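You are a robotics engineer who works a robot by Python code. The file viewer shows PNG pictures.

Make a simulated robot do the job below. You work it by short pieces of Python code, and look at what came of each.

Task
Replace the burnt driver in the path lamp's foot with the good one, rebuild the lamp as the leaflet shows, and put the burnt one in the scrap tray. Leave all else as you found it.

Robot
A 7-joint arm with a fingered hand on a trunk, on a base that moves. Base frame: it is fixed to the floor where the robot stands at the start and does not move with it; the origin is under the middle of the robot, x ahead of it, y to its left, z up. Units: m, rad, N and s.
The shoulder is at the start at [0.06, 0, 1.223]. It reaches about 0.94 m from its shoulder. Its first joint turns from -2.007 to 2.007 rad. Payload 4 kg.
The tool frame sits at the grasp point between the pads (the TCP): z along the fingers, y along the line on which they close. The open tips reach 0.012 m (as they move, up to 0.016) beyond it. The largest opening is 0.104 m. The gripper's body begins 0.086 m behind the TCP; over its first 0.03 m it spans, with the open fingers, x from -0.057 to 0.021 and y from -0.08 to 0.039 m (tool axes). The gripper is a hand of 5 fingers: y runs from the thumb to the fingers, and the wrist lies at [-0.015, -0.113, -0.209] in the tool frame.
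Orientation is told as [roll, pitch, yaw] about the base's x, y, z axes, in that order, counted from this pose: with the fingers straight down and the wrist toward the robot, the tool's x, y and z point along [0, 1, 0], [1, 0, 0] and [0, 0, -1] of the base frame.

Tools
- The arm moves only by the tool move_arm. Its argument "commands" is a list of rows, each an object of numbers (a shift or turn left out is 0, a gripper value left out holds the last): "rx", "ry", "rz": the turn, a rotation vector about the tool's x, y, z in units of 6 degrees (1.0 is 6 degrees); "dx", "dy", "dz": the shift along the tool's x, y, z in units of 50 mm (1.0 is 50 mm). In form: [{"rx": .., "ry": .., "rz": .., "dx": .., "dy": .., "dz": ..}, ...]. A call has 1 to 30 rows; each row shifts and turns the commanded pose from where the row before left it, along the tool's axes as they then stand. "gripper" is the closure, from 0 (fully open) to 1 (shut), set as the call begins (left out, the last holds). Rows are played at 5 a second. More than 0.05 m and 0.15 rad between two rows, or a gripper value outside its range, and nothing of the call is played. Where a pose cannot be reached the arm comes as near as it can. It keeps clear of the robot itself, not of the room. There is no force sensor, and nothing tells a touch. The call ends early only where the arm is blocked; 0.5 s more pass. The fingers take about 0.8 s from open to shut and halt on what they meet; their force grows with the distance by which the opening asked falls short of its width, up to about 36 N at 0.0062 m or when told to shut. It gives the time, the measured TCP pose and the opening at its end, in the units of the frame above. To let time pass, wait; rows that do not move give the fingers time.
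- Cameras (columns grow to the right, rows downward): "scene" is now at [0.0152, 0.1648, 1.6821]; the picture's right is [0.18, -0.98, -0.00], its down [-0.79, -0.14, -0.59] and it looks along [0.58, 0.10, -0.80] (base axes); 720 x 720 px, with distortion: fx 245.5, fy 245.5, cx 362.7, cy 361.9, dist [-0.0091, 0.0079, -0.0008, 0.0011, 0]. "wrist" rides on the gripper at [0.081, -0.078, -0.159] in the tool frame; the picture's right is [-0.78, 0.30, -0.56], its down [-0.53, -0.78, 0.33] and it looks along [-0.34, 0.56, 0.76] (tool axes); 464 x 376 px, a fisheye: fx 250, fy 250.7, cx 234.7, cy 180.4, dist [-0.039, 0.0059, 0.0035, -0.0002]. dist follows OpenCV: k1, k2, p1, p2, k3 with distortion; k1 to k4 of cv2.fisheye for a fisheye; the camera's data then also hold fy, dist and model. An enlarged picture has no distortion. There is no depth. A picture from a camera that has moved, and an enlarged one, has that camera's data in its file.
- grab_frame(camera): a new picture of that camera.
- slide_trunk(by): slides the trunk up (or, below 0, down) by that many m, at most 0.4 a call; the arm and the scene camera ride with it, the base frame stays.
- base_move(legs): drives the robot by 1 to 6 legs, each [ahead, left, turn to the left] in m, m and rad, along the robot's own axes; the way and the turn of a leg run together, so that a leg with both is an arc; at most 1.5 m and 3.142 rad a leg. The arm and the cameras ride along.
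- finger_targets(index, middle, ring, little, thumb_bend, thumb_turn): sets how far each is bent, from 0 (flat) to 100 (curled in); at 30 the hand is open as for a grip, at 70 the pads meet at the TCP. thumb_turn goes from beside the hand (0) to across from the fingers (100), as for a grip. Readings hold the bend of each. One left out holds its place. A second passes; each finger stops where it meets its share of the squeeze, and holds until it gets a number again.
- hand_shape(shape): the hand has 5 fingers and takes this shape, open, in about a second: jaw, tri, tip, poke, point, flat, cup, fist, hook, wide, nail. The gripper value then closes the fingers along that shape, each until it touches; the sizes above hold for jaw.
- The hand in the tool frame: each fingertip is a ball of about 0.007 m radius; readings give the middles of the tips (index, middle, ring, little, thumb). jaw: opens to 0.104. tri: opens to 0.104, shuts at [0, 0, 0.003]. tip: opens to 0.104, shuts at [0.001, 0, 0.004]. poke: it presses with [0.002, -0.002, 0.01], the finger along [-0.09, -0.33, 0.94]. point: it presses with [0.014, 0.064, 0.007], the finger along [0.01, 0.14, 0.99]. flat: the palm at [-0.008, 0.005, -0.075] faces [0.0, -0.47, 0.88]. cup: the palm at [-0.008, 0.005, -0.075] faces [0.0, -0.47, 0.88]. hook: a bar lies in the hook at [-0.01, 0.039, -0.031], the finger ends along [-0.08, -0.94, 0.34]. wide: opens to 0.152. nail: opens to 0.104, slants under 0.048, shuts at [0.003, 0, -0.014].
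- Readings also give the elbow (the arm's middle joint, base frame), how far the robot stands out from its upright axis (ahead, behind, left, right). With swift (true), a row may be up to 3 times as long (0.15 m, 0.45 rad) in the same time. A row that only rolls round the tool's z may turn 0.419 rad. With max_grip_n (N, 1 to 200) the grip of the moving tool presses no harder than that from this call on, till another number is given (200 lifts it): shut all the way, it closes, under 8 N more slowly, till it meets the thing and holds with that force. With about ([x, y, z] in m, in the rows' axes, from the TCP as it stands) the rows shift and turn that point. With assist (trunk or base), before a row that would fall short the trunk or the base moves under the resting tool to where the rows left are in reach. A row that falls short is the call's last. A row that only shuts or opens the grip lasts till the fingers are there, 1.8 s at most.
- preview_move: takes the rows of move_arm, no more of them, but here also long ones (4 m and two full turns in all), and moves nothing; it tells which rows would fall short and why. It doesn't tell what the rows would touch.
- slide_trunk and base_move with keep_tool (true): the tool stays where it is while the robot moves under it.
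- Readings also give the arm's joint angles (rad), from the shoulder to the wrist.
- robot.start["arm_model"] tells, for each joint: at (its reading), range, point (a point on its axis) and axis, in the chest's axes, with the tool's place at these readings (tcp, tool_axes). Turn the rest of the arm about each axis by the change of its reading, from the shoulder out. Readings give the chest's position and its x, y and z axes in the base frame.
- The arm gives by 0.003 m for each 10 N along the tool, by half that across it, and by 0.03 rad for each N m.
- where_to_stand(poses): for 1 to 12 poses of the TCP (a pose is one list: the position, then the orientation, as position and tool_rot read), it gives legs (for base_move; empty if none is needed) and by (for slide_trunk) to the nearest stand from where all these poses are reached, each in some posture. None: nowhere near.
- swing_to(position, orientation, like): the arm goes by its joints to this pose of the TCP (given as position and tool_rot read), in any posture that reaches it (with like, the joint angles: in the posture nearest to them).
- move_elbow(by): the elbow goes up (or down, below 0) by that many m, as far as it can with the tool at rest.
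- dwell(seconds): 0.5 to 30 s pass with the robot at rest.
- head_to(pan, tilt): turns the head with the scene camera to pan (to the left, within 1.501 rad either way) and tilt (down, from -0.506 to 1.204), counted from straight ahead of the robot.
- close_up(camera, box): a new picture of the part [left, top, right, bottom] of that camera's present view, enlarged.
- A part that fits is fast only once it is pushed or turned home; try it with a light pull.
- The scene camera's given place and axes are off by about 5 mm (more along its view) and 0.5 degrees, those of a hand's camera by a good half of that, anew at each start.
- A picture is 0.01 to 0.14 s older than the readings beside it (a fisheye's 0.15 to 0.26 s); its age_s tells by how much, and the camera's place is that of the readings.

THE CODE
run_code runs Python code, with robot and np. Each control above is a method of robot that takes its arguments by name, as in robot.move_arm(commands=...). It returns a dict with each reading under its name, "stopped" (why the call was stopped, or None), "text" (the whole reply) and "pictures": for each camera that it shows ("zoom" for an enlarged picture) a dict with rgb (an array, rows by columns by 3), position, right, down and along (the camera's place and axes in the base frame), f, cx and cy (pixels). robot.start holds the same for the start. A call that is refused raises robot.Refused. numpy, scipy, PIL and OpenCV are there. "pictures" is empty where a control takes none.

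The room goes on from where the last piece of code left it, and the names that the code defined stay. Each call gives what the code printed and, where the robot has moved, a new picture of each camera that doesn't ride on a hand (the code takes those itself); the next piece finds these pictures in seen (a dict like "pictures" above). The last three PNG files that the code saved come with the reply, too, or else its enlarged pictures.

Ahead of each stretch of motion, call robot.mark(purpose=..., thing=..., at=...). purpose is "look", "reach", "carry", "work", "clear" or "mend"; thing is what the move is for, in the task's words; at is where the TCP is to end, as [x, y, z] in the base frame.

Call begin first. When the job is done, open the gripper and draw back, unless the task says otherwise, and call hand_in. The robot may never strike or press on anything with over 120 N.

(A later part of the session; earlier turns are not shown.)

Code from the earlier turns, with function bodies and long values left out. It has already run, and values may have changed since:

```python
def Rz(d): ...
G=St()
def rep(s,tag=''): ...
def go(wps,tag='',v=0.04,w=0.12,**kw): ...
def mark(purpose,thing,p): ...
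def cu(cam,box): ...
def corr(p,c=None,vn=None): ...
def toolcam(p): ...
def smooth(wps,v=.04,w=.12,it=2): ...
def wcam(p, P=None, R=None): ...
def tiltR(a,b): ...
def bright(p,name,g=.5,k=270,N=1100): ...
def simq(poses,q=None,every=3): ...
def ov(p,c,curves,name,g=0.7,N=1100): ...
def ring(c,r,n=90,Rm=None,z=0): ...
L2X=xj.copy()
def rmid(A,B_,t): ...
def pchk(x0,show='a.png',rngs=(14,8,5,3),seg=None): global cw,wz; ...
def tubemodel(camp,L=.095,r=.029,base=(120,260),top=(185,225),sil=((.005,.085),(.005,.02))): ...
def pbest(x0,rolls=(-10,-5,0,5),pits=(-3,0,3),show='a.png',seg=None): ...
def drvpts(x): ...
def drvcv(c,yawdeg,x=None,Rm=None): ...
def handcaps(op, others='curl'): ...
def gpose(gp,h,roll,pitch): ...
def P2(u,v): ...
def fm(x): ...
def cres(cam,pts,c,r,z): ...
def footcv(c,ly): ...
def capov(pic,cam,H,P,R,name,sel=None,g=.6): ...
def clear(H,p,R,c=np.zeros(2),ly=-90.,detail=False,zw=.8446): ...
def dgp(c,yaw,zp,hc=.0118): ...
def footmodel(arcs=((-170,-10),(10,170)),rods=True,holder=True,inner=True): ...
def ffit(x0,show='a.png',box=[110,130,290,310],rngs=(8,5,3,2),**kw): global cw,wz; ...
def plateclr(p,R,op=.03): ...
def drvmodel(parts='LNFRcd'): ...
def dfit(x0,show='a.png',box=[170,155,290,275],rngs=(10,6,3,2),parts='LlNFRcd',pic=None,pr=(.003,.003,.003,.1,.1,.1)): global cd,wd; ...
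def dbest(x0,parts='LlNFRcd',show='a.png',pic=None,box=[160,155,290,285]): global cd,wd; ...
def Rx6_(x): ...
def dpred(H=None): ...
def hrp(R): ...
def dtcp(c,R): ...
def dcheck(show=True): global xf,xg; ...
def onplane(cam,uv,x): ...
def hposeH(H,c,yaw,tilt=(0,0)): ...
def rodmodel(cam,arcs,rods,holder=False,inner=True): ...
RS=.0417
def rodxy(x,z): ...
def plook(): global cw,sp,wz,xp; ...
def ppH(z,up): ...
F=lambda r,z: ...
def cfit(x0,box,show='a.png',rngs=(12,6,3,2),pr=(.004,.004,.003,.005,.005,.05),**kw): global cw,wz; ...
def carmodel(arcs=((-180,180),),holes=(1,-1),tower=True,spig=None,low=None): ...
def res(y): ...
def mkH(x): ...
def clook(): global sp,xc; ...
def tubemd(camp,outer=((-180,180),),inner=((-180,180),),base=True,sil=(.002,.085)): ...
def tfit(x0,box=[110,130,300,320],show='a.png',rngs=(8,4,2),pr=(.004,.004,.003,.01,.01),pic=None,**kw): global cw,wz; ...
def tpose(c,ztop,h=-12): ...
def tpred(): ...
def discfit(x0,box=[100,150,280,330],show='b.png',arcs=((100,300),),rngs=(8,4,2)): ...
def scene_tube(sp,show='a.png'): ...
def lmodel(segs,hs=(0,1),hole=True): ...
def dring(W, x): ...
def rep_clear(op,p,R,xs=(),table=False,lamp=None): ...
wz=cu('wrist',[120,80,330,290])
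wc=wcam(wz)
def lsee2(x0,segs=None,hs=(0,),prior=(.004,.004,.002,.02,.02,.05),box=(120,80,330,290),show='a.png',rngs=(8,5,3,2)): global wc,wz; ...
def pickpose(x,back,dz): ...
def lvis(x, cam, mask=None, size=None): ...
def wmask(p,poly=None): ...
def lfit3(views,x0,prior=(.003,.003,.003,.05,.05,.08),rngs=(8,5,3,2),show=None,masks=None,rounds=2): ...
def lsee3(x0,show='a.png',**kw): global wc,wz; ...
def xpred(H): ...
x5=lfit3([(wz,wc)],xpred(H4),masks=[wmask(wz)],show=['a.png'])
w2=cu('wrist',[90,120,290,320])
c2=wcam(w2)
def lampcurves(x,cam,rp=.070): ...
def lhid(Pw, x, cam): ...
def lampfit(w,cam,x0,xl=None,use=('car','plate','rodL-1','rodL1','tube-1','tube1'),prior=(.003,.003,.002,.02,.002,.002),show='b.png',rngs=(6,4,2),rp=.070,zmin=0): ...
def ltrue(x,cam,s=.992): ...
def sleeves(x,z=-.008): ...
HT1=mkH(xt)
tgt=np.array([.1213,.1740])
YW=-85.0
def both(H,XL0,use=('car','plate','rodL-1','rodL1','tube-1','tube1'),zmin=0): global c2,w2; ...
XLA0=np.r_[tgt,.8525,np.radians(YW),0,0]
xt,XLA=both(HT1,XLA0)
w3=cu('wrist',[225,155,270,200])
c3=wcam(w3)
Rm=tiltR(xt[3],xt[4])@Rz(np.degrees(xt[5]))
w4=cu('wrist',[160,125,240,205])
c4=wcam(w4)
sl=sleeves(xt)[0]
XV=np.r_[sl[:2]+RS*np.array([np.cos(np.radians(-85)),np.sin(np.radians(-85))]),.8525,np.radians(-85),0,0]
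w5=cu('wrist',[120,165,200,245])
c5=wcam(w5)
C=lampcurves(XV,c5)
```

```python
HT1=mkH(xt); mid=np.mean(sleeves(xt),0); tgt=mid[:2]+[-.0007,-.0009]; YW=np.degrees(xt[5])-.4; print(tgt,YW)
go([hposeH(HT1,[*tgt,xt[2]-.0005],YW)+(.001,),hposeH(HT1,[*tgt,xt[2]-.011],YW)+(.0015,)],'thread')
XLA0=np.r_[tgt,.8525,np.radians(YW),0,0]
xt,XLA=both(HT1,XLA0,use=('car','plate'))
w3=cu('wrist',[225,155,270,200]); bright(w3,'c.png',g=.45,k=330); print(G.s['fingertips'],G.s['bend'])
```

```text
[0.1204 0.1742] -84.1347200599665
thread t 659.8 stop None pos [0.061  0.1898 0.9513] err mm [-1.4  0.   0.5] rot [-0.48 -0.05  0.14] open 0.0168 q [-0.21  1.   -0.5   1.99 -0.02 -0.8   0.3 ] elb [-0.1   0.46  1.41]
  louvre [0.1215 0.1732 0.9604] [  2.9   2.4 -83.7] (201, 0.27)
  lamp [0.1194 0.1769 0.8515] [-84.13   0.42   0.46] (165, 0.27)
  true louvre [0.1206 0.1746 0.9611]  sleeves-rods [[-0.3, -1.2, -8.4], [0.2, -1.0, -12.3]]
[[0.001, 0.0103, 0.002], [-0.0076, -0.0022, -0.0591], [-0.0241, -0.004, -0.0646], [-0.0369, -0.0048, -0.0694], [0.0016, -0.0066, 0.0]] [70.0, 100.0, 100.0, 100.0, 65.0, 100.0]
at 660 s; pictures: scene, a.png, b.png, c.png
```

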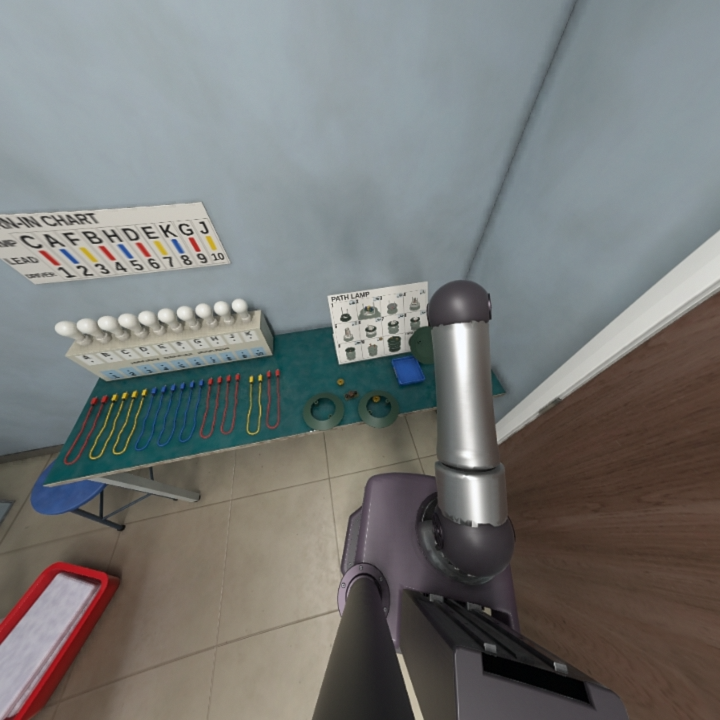

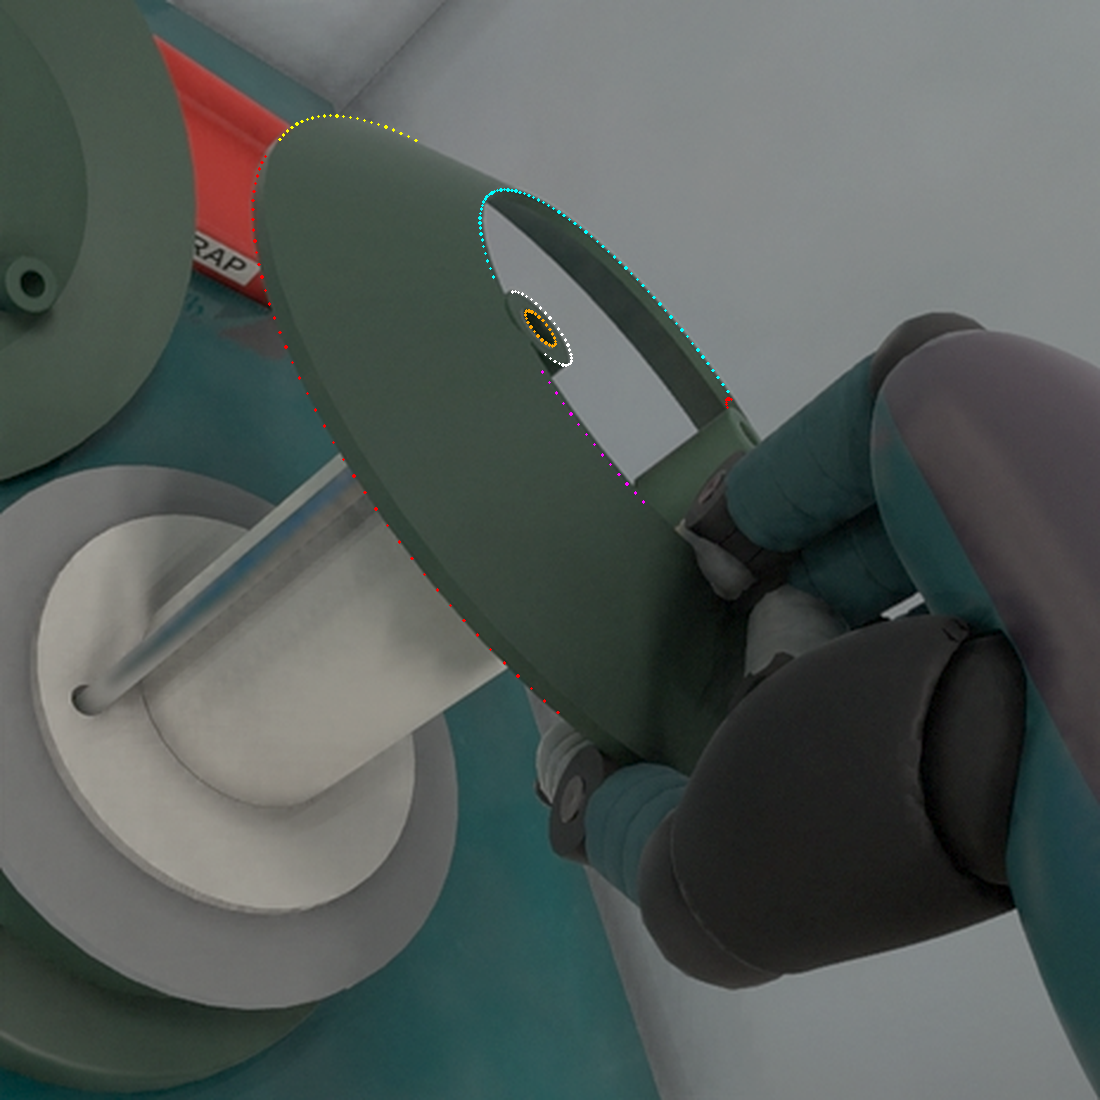

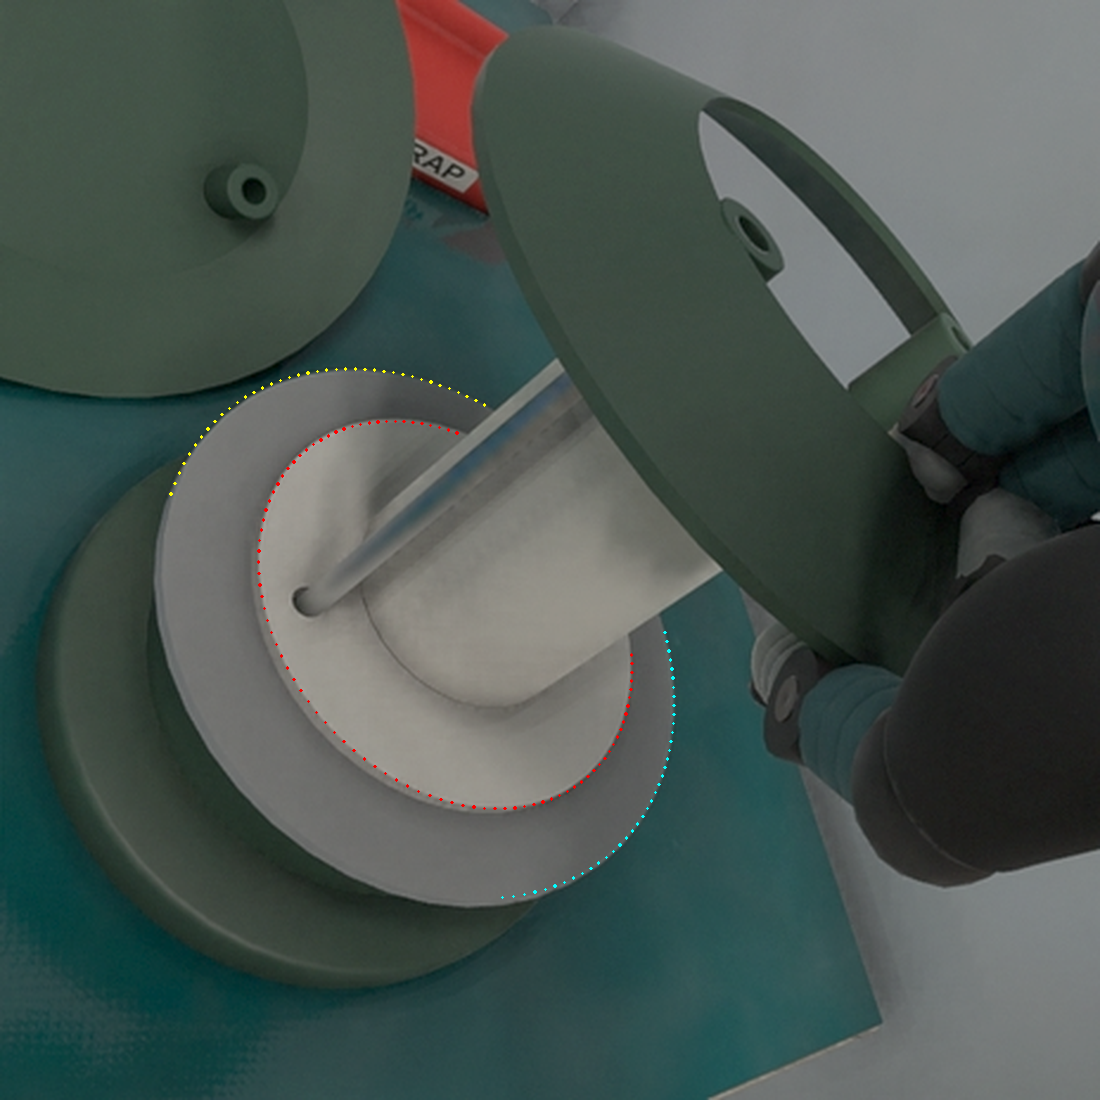

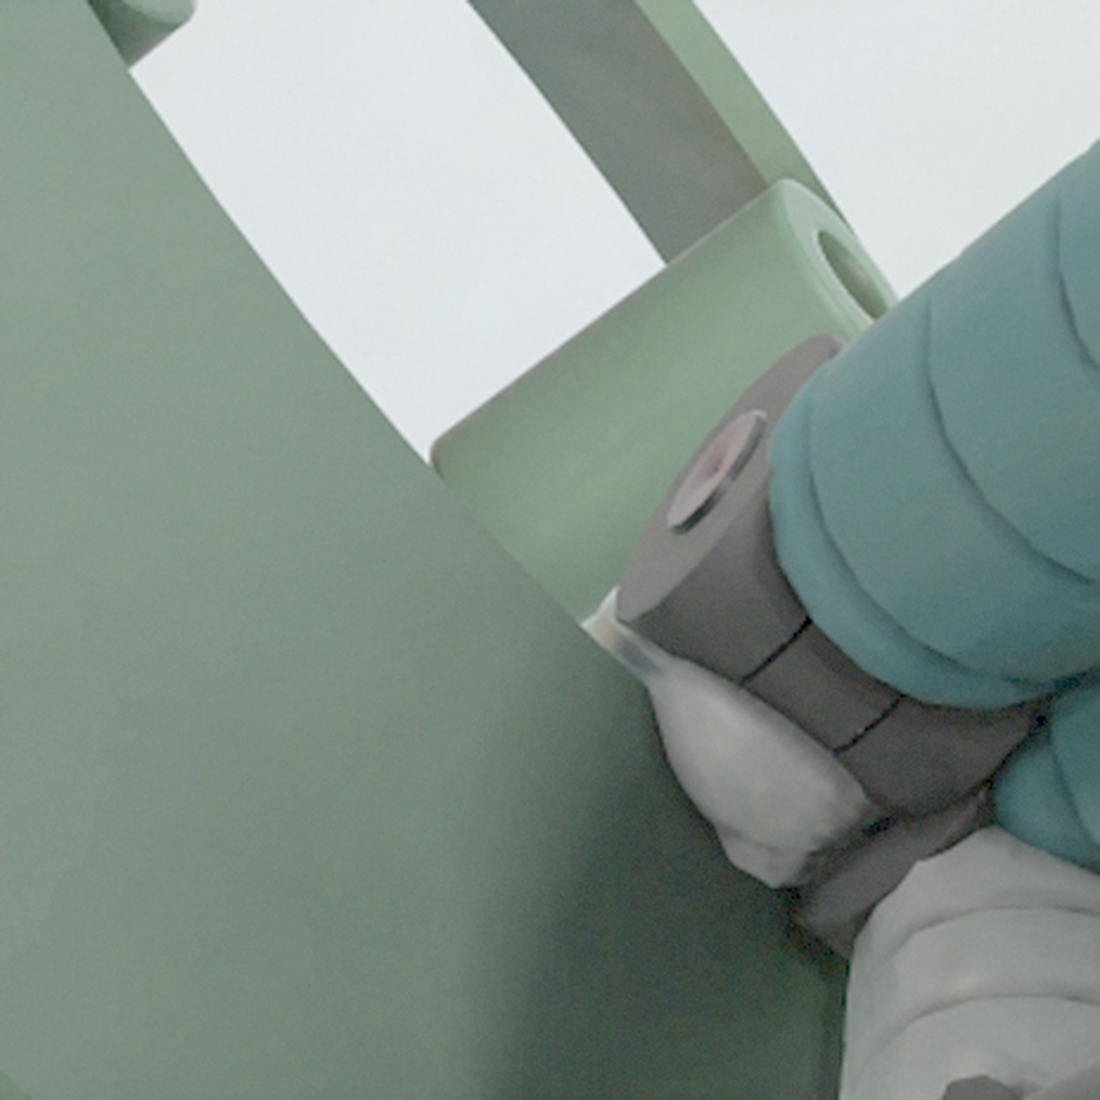

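```python
HT1=mkH(xt); tgt=np.array([.1200,.1750]); YW=-84.2
go([hposeH(HT1,[*tgt,xt[2]-.003],YW,(0,0))+(.002,),hposeH(HT1,[*tgt,xt[2]-.026],YW,(0,0))+(.005,)],'lower',w=.03)
XLA0=np.r_[tgt,.8525,np.radians(YW),0,0]
xt,XLA=both(HT1,XLA0,use=('car','plate'))
print(G.s['fingertips'],G.s['bend'],hrp(G.R))
```

```text
lower t 662.0 stop None pos [0.0607 0.1908 0.9236] err mm [-1.7  0.8  2. ] rot [ 0.33  0.11 -0.01] open 0.0157 q [-0.22  1.11 -0.48  1.97  0.09 -0.92  0.28] elb [-0.08  0.46  1.38]
  louvre [0.1187 0.1759 0.9353] [  0.8   0.6 -84.1] (192, 0.25)
  lamp [0.119  0.1768 0.8509] [-84.2   -0.04   0.19] (163, 0.31)
  true louvre [0.1177 0.1773 0.936 ]  sleeves-rods [[-1.8, 0.4, -34.9], [-1.6, 0.5, -36.2]]
[[0.001, 0.0103, 0.002], [-0.0076, -0.0022, -0.0591], [-0.0241, -0.004, -0.0646], [-0.0369, -0.0048, -0.0694], [0.001, -0.0084, 0.0003]] [70.0, 100.0, 100.0, 100.0, 65.0, 100.0] [-35.5  -9.4  26.8]
at 662 s; pictures: scene, a.png, b.png
```

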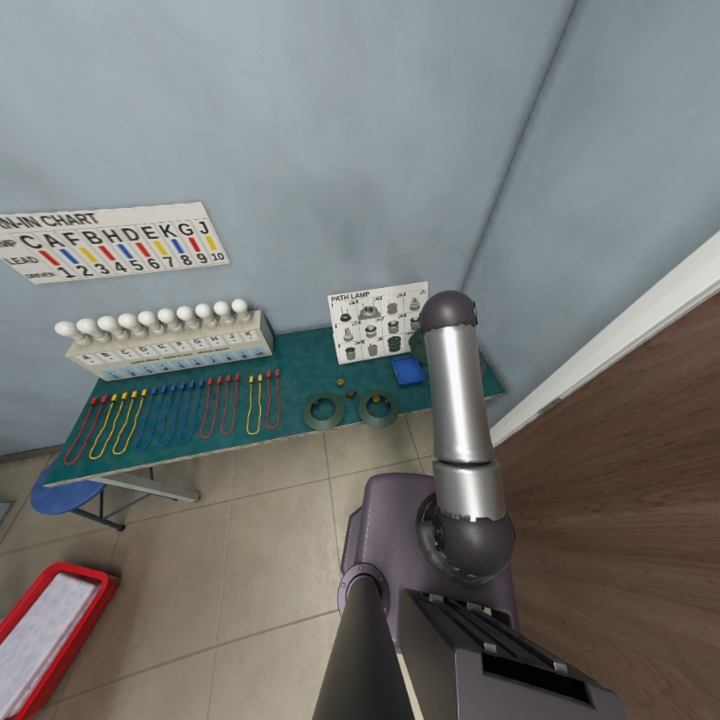

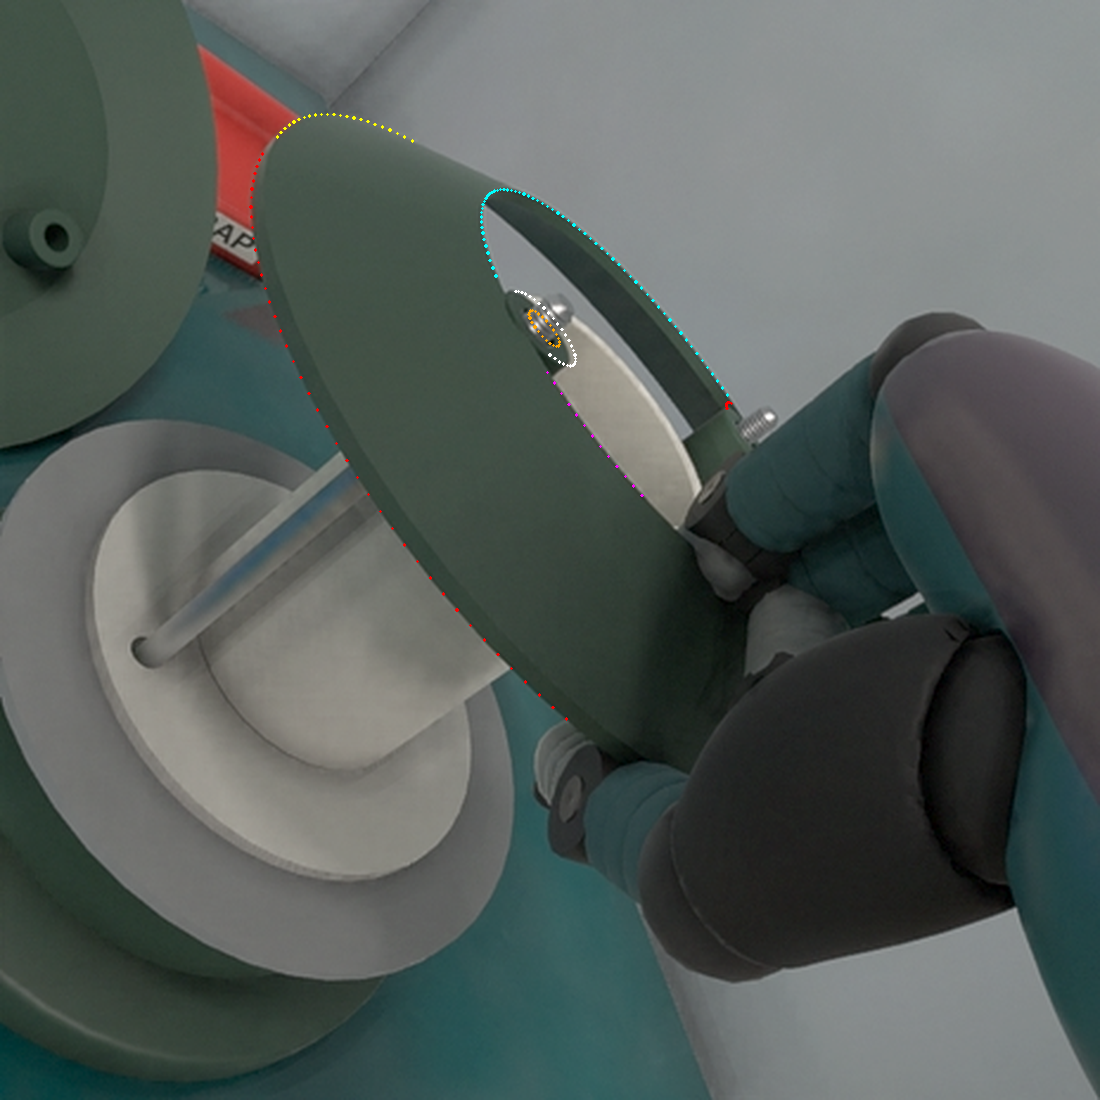

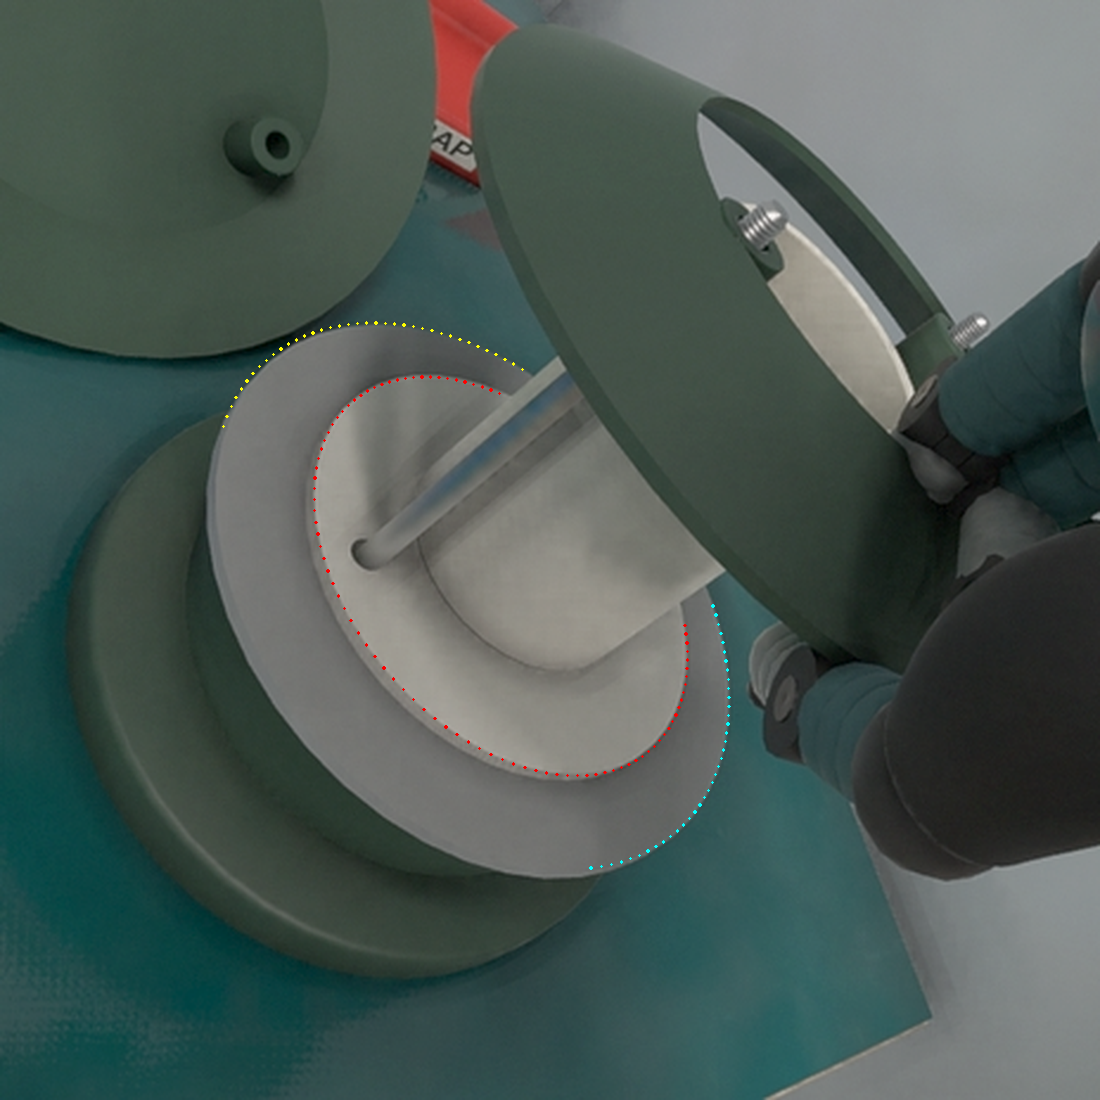

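```python
def tipsrel(x):
    out=[]
    for i in(0,4):
        W=G.p+G.R@np.array(G.s['fingertips'][i])-x[:3]; out.append((round(float(np.hypot(*W[:2])),4),round(float(W[2]),4)))
    return out
print(tipsrel(xt))
HT1=mkH(xt); tgt=np.array([.1185,.1768]); YW=-84.2
go([hposeH(HT1,[*tgt,.907],YW,(0,0))],'lower',v=.007)
xt,XLA=both(HT1,np.r_[tgt,.852,np.radians(YW),0,0],use=('car','plate'))
print(G.s['fingertips'],G.s['bend'],hrp(G.R),tipsrel(xt))
```

```text
[(0.0469, -0.0117), (0.0635, -0.0185)]
lower t 663.6 stop None pos [0.0619 0.191  0.8928] err mm [-1.5  1.4  0.9] rot [0.28 0.05 0.05] open 0.0157 q [-0.22  1.21 -0.45  1.92  0.14 -0.98  0.27] elb [-0.06  0.45  1.35]
  louvre [0.1186 0.1751 0.9055] [ -0.6   1.4 -83.1] (174, 0.23)
  lamp [0.1182 0.1767 0.849 ] [-84.18  -0.05  -0.39] (116, 0.47)
  true louvre [0.1177 0.1765 0.9061]  sleeves-rods [[-0.7, -0.4, -65.6], [0.8, -0.2, -65.1]]
[[0.0006, 0.0087, 0.002], [-0.0076, -0.0022, -0.0591], [-0.0241, -0.004, -0.0646], [-0.0369, -0.0048, -0.0694], [0.001, -0.0084, 0.0003]] [70.0, 100.0, 100.0, 100.0, 65.0, 100.0] [-35.8  -9.7  27.8] [(0.0475, -0.0121), (0.0625, -0.0185)]
at 664 s; pictures: scene, a.png, b.png
```

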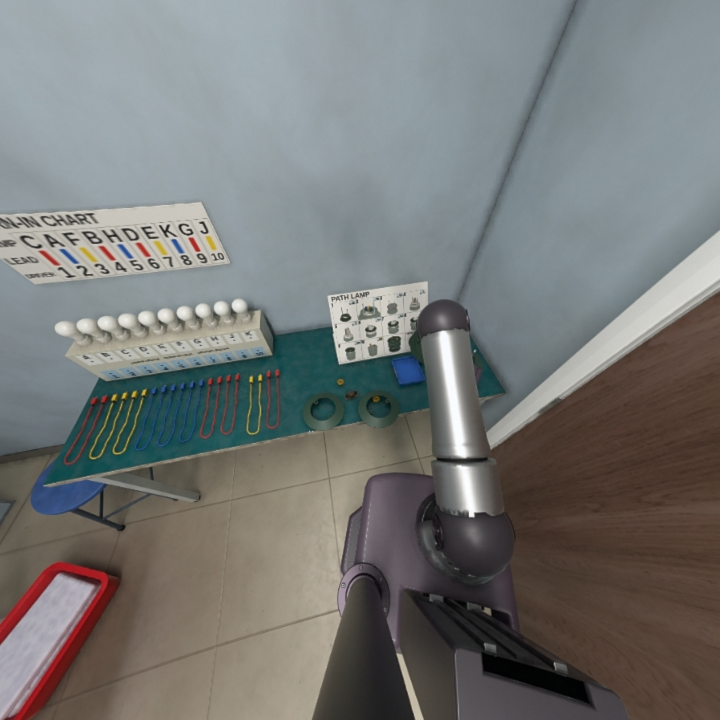

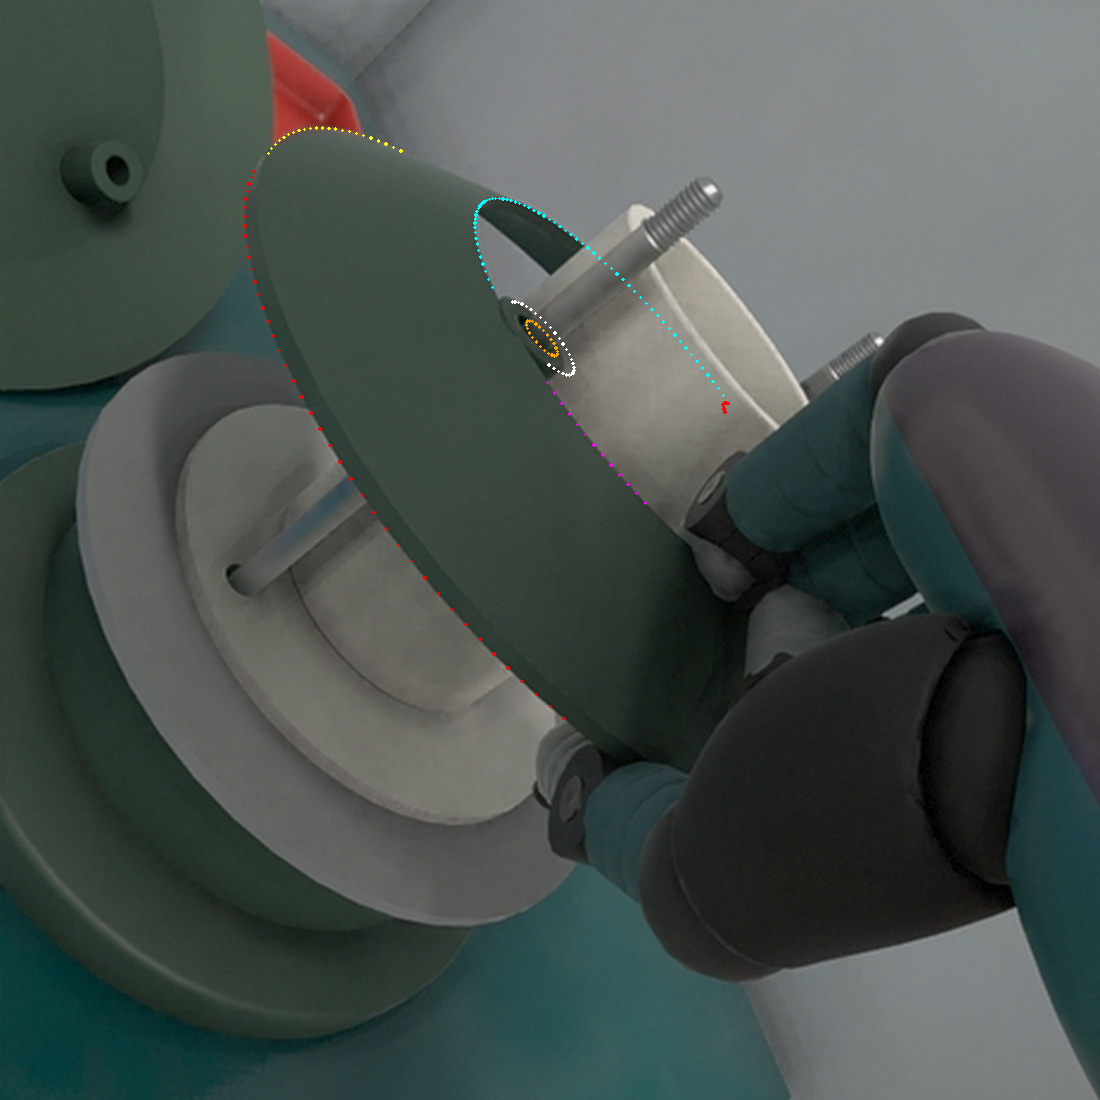

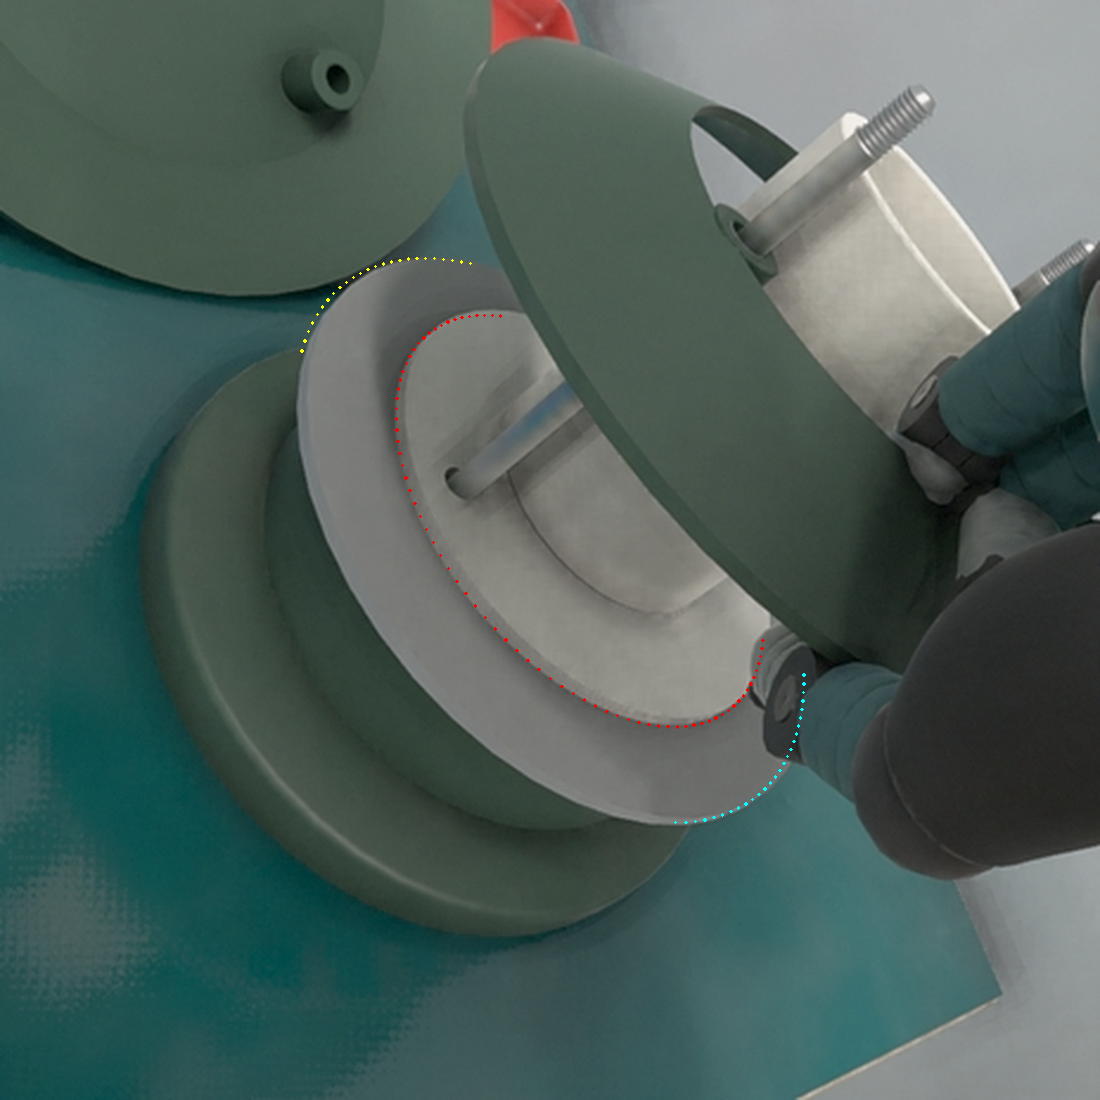

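```python
go([(G.p+[0,0,-.0245],G.R)],'lower',v=.007)
xp=xpred(mkH(xt)) 
wz=cu('wrist',[120,80,330,290]); bright(wz,'a.png')
print(G.s['fingertips'],G.s['bend'])
```

```text
lower t 665.3 stop None pos [0.0617 0.1894 0.8683] err mm [-1.7 -0.2  0.9] rot [0.23 0.07 0.02] open 0.0156 q [-0.2   1.28 -0.44  1.87  0.17 -1.    0.27] elb [-0.06  0.44  1.32]
[[0.0006, 0.0087, 0.002], [-0.0076, -0.0022, -0.0591], [-0.0241, -0.004, -0.0646], [-0.0369, -0.0048, -0.0694], [0.0009, -0.0073, 0.0005]] [70.0, 100.0, 100.0, 100.0, 65.0, 100.0]
at 665 s; pictures: scene, a.png
```

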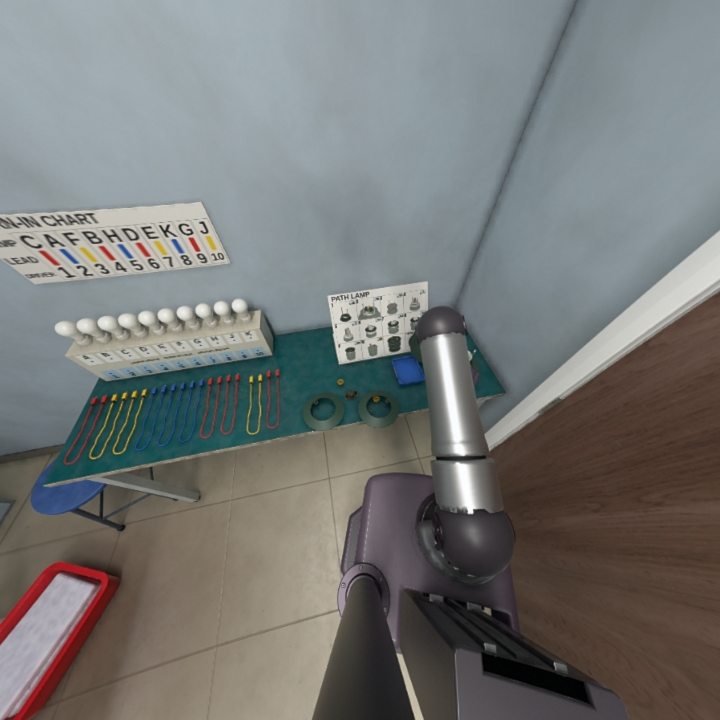

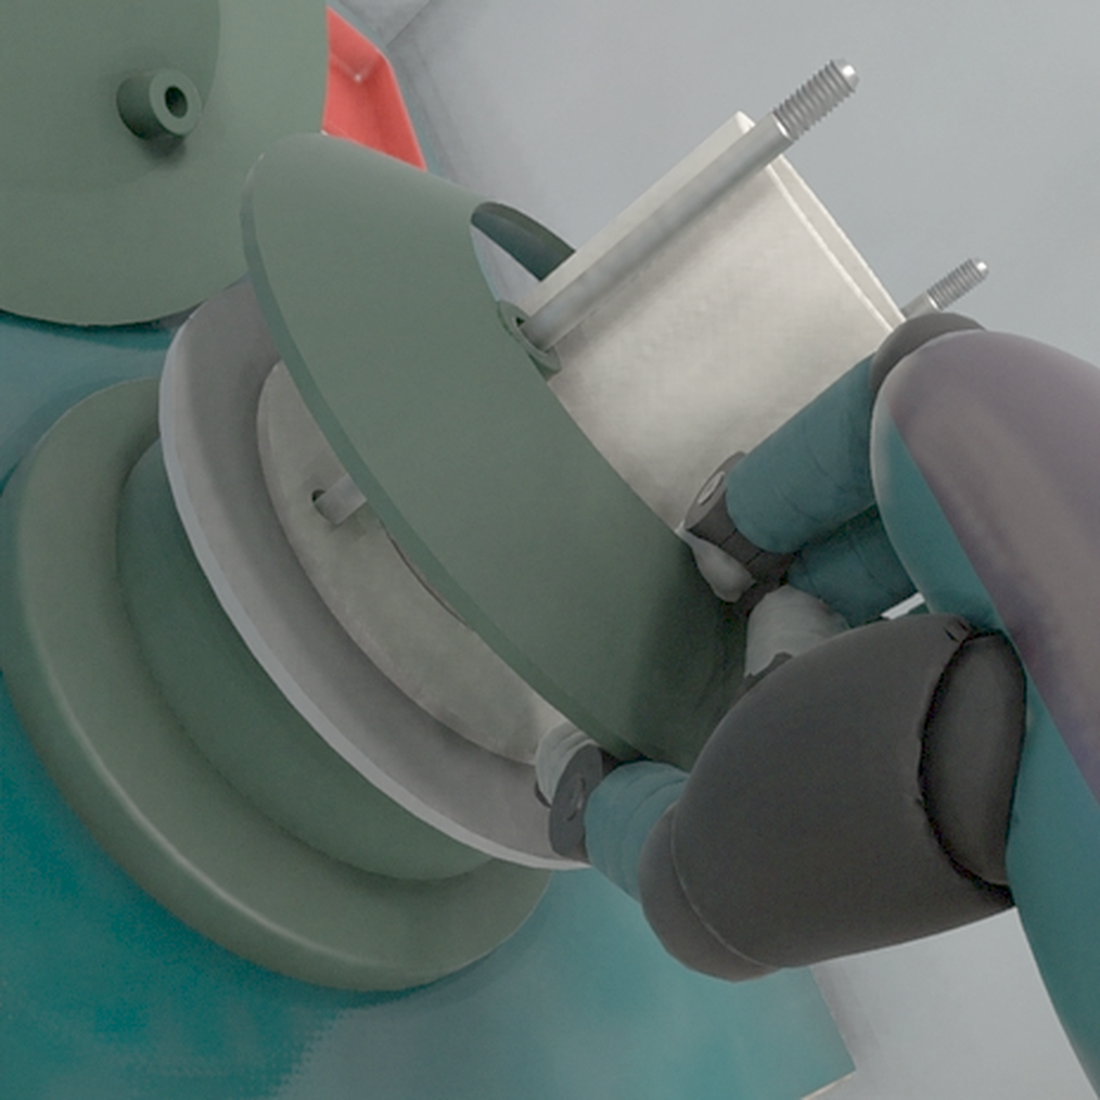

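```python
mark('clear','louvre',G.p+[-.004,0,.12])
s=robot.finger_targets(index=62,thumb_bend=40); rep(s,'release')
print(G.s['fingertips'],G.s['bend'])
wz=cu('wrist',[120,80,330,290]); bright(wz,'a.png')
```

```text
release t 666.7 stop None pos [0.0616 0.1897 0.8686] err mm [-1.8  0.2  1.2] rot [0.28 0.05 0.05] open 0.0469 q [-0.2   1.28 -0.44  1.87  0.17 -1.    0.27] elb [-0.06  0.44  1.32]
[[0.0017, 0.0182, 0.0025], [-0.0076, -0.0022, -0.0591], [-0.0241, -0.004, -0.0646], [-0.0367, -0.0042, -0.0701], [-0.0051, -0.0431, 0.0033]] [62.0, 100.0, 100.0, 100.0, 44.0, 100.0]
at 667 s; pictures: scene, a.png
```

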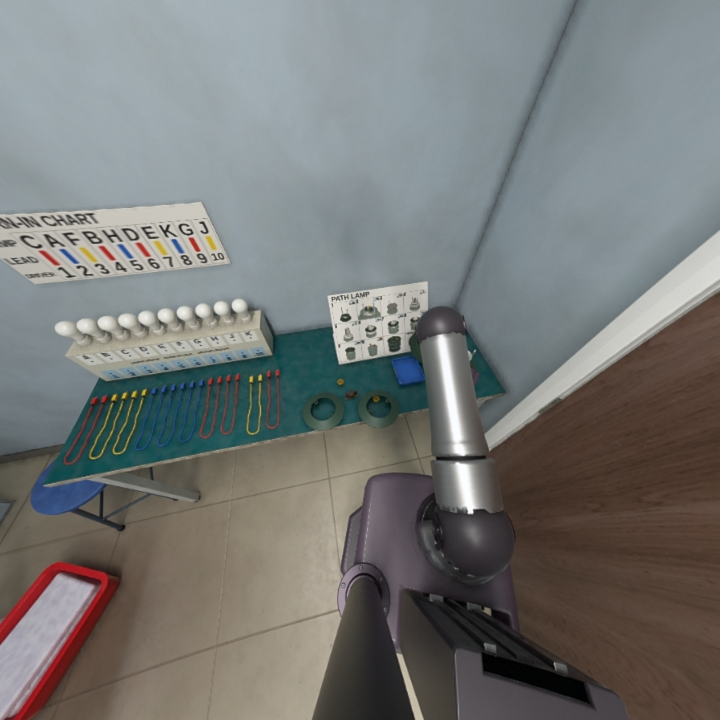

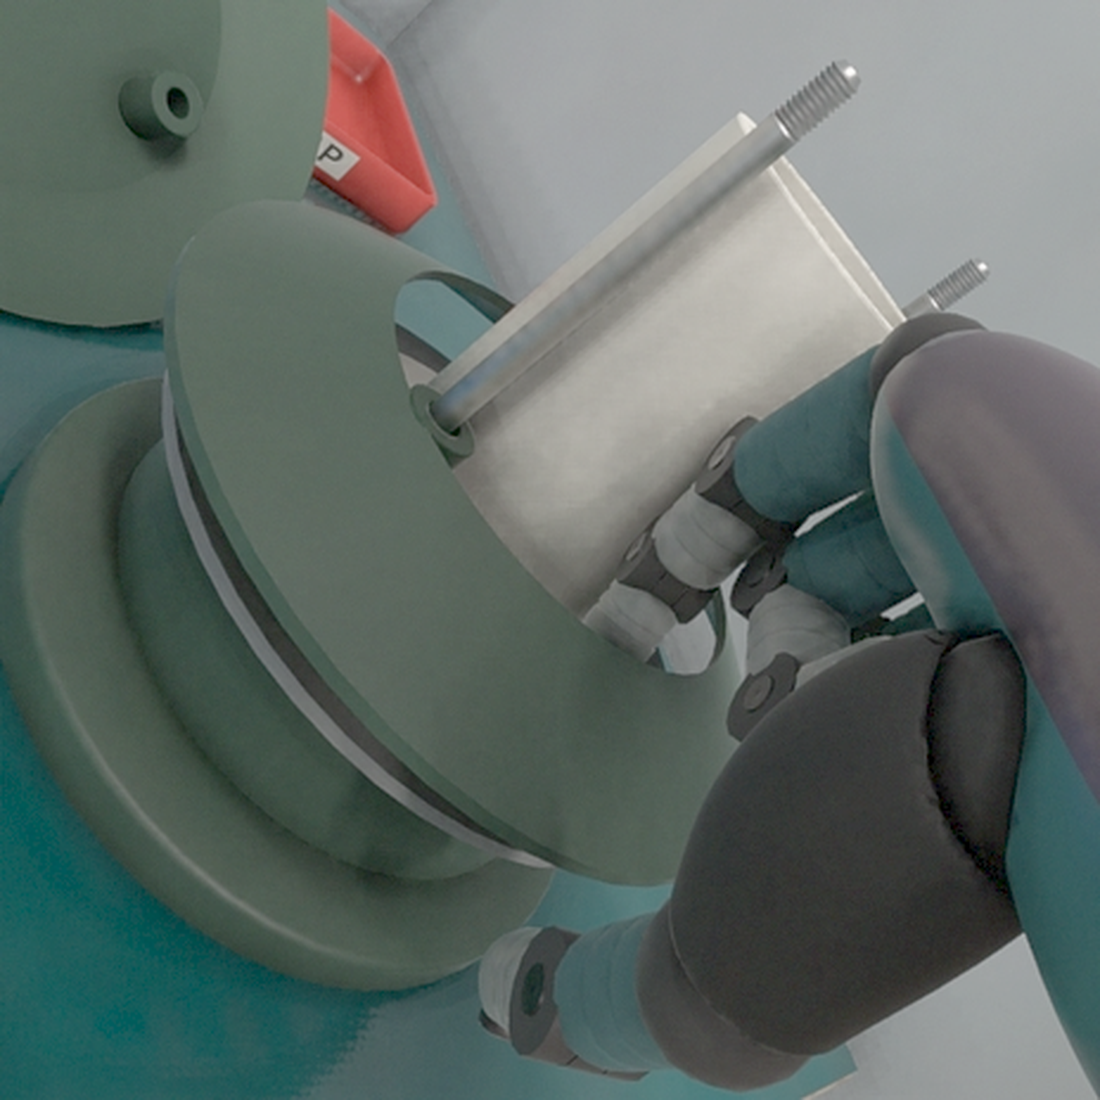

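```python
xs1=lsee3(np.r_[.118,.176,.8585,0,0,np.radians(-84.5)],show='c.png',prior=(.002,.002,.003,.02,.02,.03))
sp=cu('scene',[352,384,402,434]); c=corr(sp)
x1=lfit3([(sp,c)],np.r_[L2X[:2],.805,L2X[3:]],prior=(.004,.004,.004,.03,.03,.05),show=['b.png'])
XL=ltrue(x1,c,(.811-c['position'][2])/(x1[2]-c['position'][2])); print(XL)
Ph,Rh=pickpose(XL,.0075,.05); P0=G.p.copy()
ps=smooth([(P0+[0,0,.016],G.R,.008),(P0+[-.012,.006,.032],G.R,.018),(P0+[-.055,.06,.045],rmid(G.R,Rh,.3),.04),(Ph+[0,-.05,.035],Rh,.05),(Ph,Rh,.03)],w=.12)
simq(ps,every=3)
for P,R in ps[:7]: print(np.round(P,3),rep_clear(.022,P,R,[ltrue(xs1,wc)],lamp=np.r_[.1185,.1765,-85]))
```

```text
louvre [0.1173 0.1751 0.8597] [ -0.7   0.  -85. ] (204, 0.24)
  louvre [0.0333 0.5312 0.8104] [ -1.5   2.8 -66.4] (192, 0.63)
[ 0.033   0.5313  0.811  -0.0266  0.0488 -1.1593]
0 [0.063 0.19  0.873] [-0.21  1.27 -0.44  1.88  0.18 -1.    0.27] 0.0 elb [-0.06  0.45  1.33] wr [-0.09  0.31  1.01]
3 [0.042 0.211 0.899] [-0.24  1.19 -0.45  2.01  0.15 -1.04  0.27] 0.0 elb [-0.06  0.46  1.35] wr [-0.12  0.33  1.03]
6 [-0.003  0.318  0.904] [-0.37  1.13 -0.38  2.27  0.1  -1.21  0.24] 0.0 elb [-0.07  0.5   1.37] wr [-0.17  0.4   1.05]
9 [-0.026  0.453  0.884] [-0.6   1.15 -0.18  2.38  0.32 -1.28  0.16] 0.0 elb [-0.07  0.57  1.37] wr [-0.19  0.5   1.05]
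12 [-0.032  0.528  0.85 ] [-0.74  1.24 -0.01  2.29  0.57 -1.29  0.1 ] 0.0 elb [-0.08  0.62  1.34] wr [-0.2   0.57  1.01]
[0.063 0.19  0.873] {'ring0': 'itip 3.0 ttip -7.3 m2 21.3', 'tube': 'i2 2.5 ttip 34.5 m1 10.7', 'plate': 'itip 18.2 ttip 5.2 m2 46.7', 'rods': 'i1 29.6 ttip 58.1 palm 31.0'}
[0.061 0.191 0.88 ] {'ring0': 'itip 2.2 ttip -6.4 m2 28.9', 'tube': 'i2 4.7 ttip 36.7 m1 12.7', 'plate': 'itip 25.7 ttip 12.6 m2 54.1', 'rods': 'i1 30.9 ttip 59.5 palm 32.8'}
[0.055 0.196 0.89 ] {'ring0': 'itip 7.1 ttip 5.6 m2 40.8', 'tube': 'i2 12.3 ttip 44.5 m1 20.0', 'plate': 'itip 35.1 ttip 23.4 m2 63.8', 'rods': 'i1 34.8 ttip 64.4 palm 39.5'}
[0.042 0.211 0.899] {'ring0': 'itip 21.1 ttip 22.5 m2 57.2', 'tube': 'i2 29.8 ttip 62.1 m1 36.2', 'plate': 'itip 46.9 ttip 39.7 m2 76.2', 'rods': 'i1 43.8 ttip 76.1 palm 55.7'}
[0.024 0.237 0.905] {'ring0': 'itip 39.5 ttip 47.4 m2 75.6', 'tube': 'itip 57.8 ttip 90.1 m1 62.0', 'plate': 'itip 57.1 ttip 63.7 m2 92.5', 'rods': 'i1 63.5 ttip 96.9 m1 70.9'}
[0.009 0.274 0.907] {'ring0': 'itip 60.4 ttip 78.8 m1 93.0', 'tube': 'itip 93.4 ttip 124.6 m1 95.7', 'plate': 'itip 76.9 ttip 93.5 m1 109.7', 'rods': 'i2 91.9 ttip 124.9 m1 95.5'}
[-0.003  0.318  0.904] {'ring0': 'itip 92.0 ttip 114.6 m1 115.0', 'tube': 'itip 134.0 ttip 163.0 m1 134.2', 'plate': 'itip 106.7 ttip 127.7 m1 131.3', 'rods': 'itip 127.2 ttip 158.4 m1 128.3'}
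at 667 s; pictures: c.png, b.png
```

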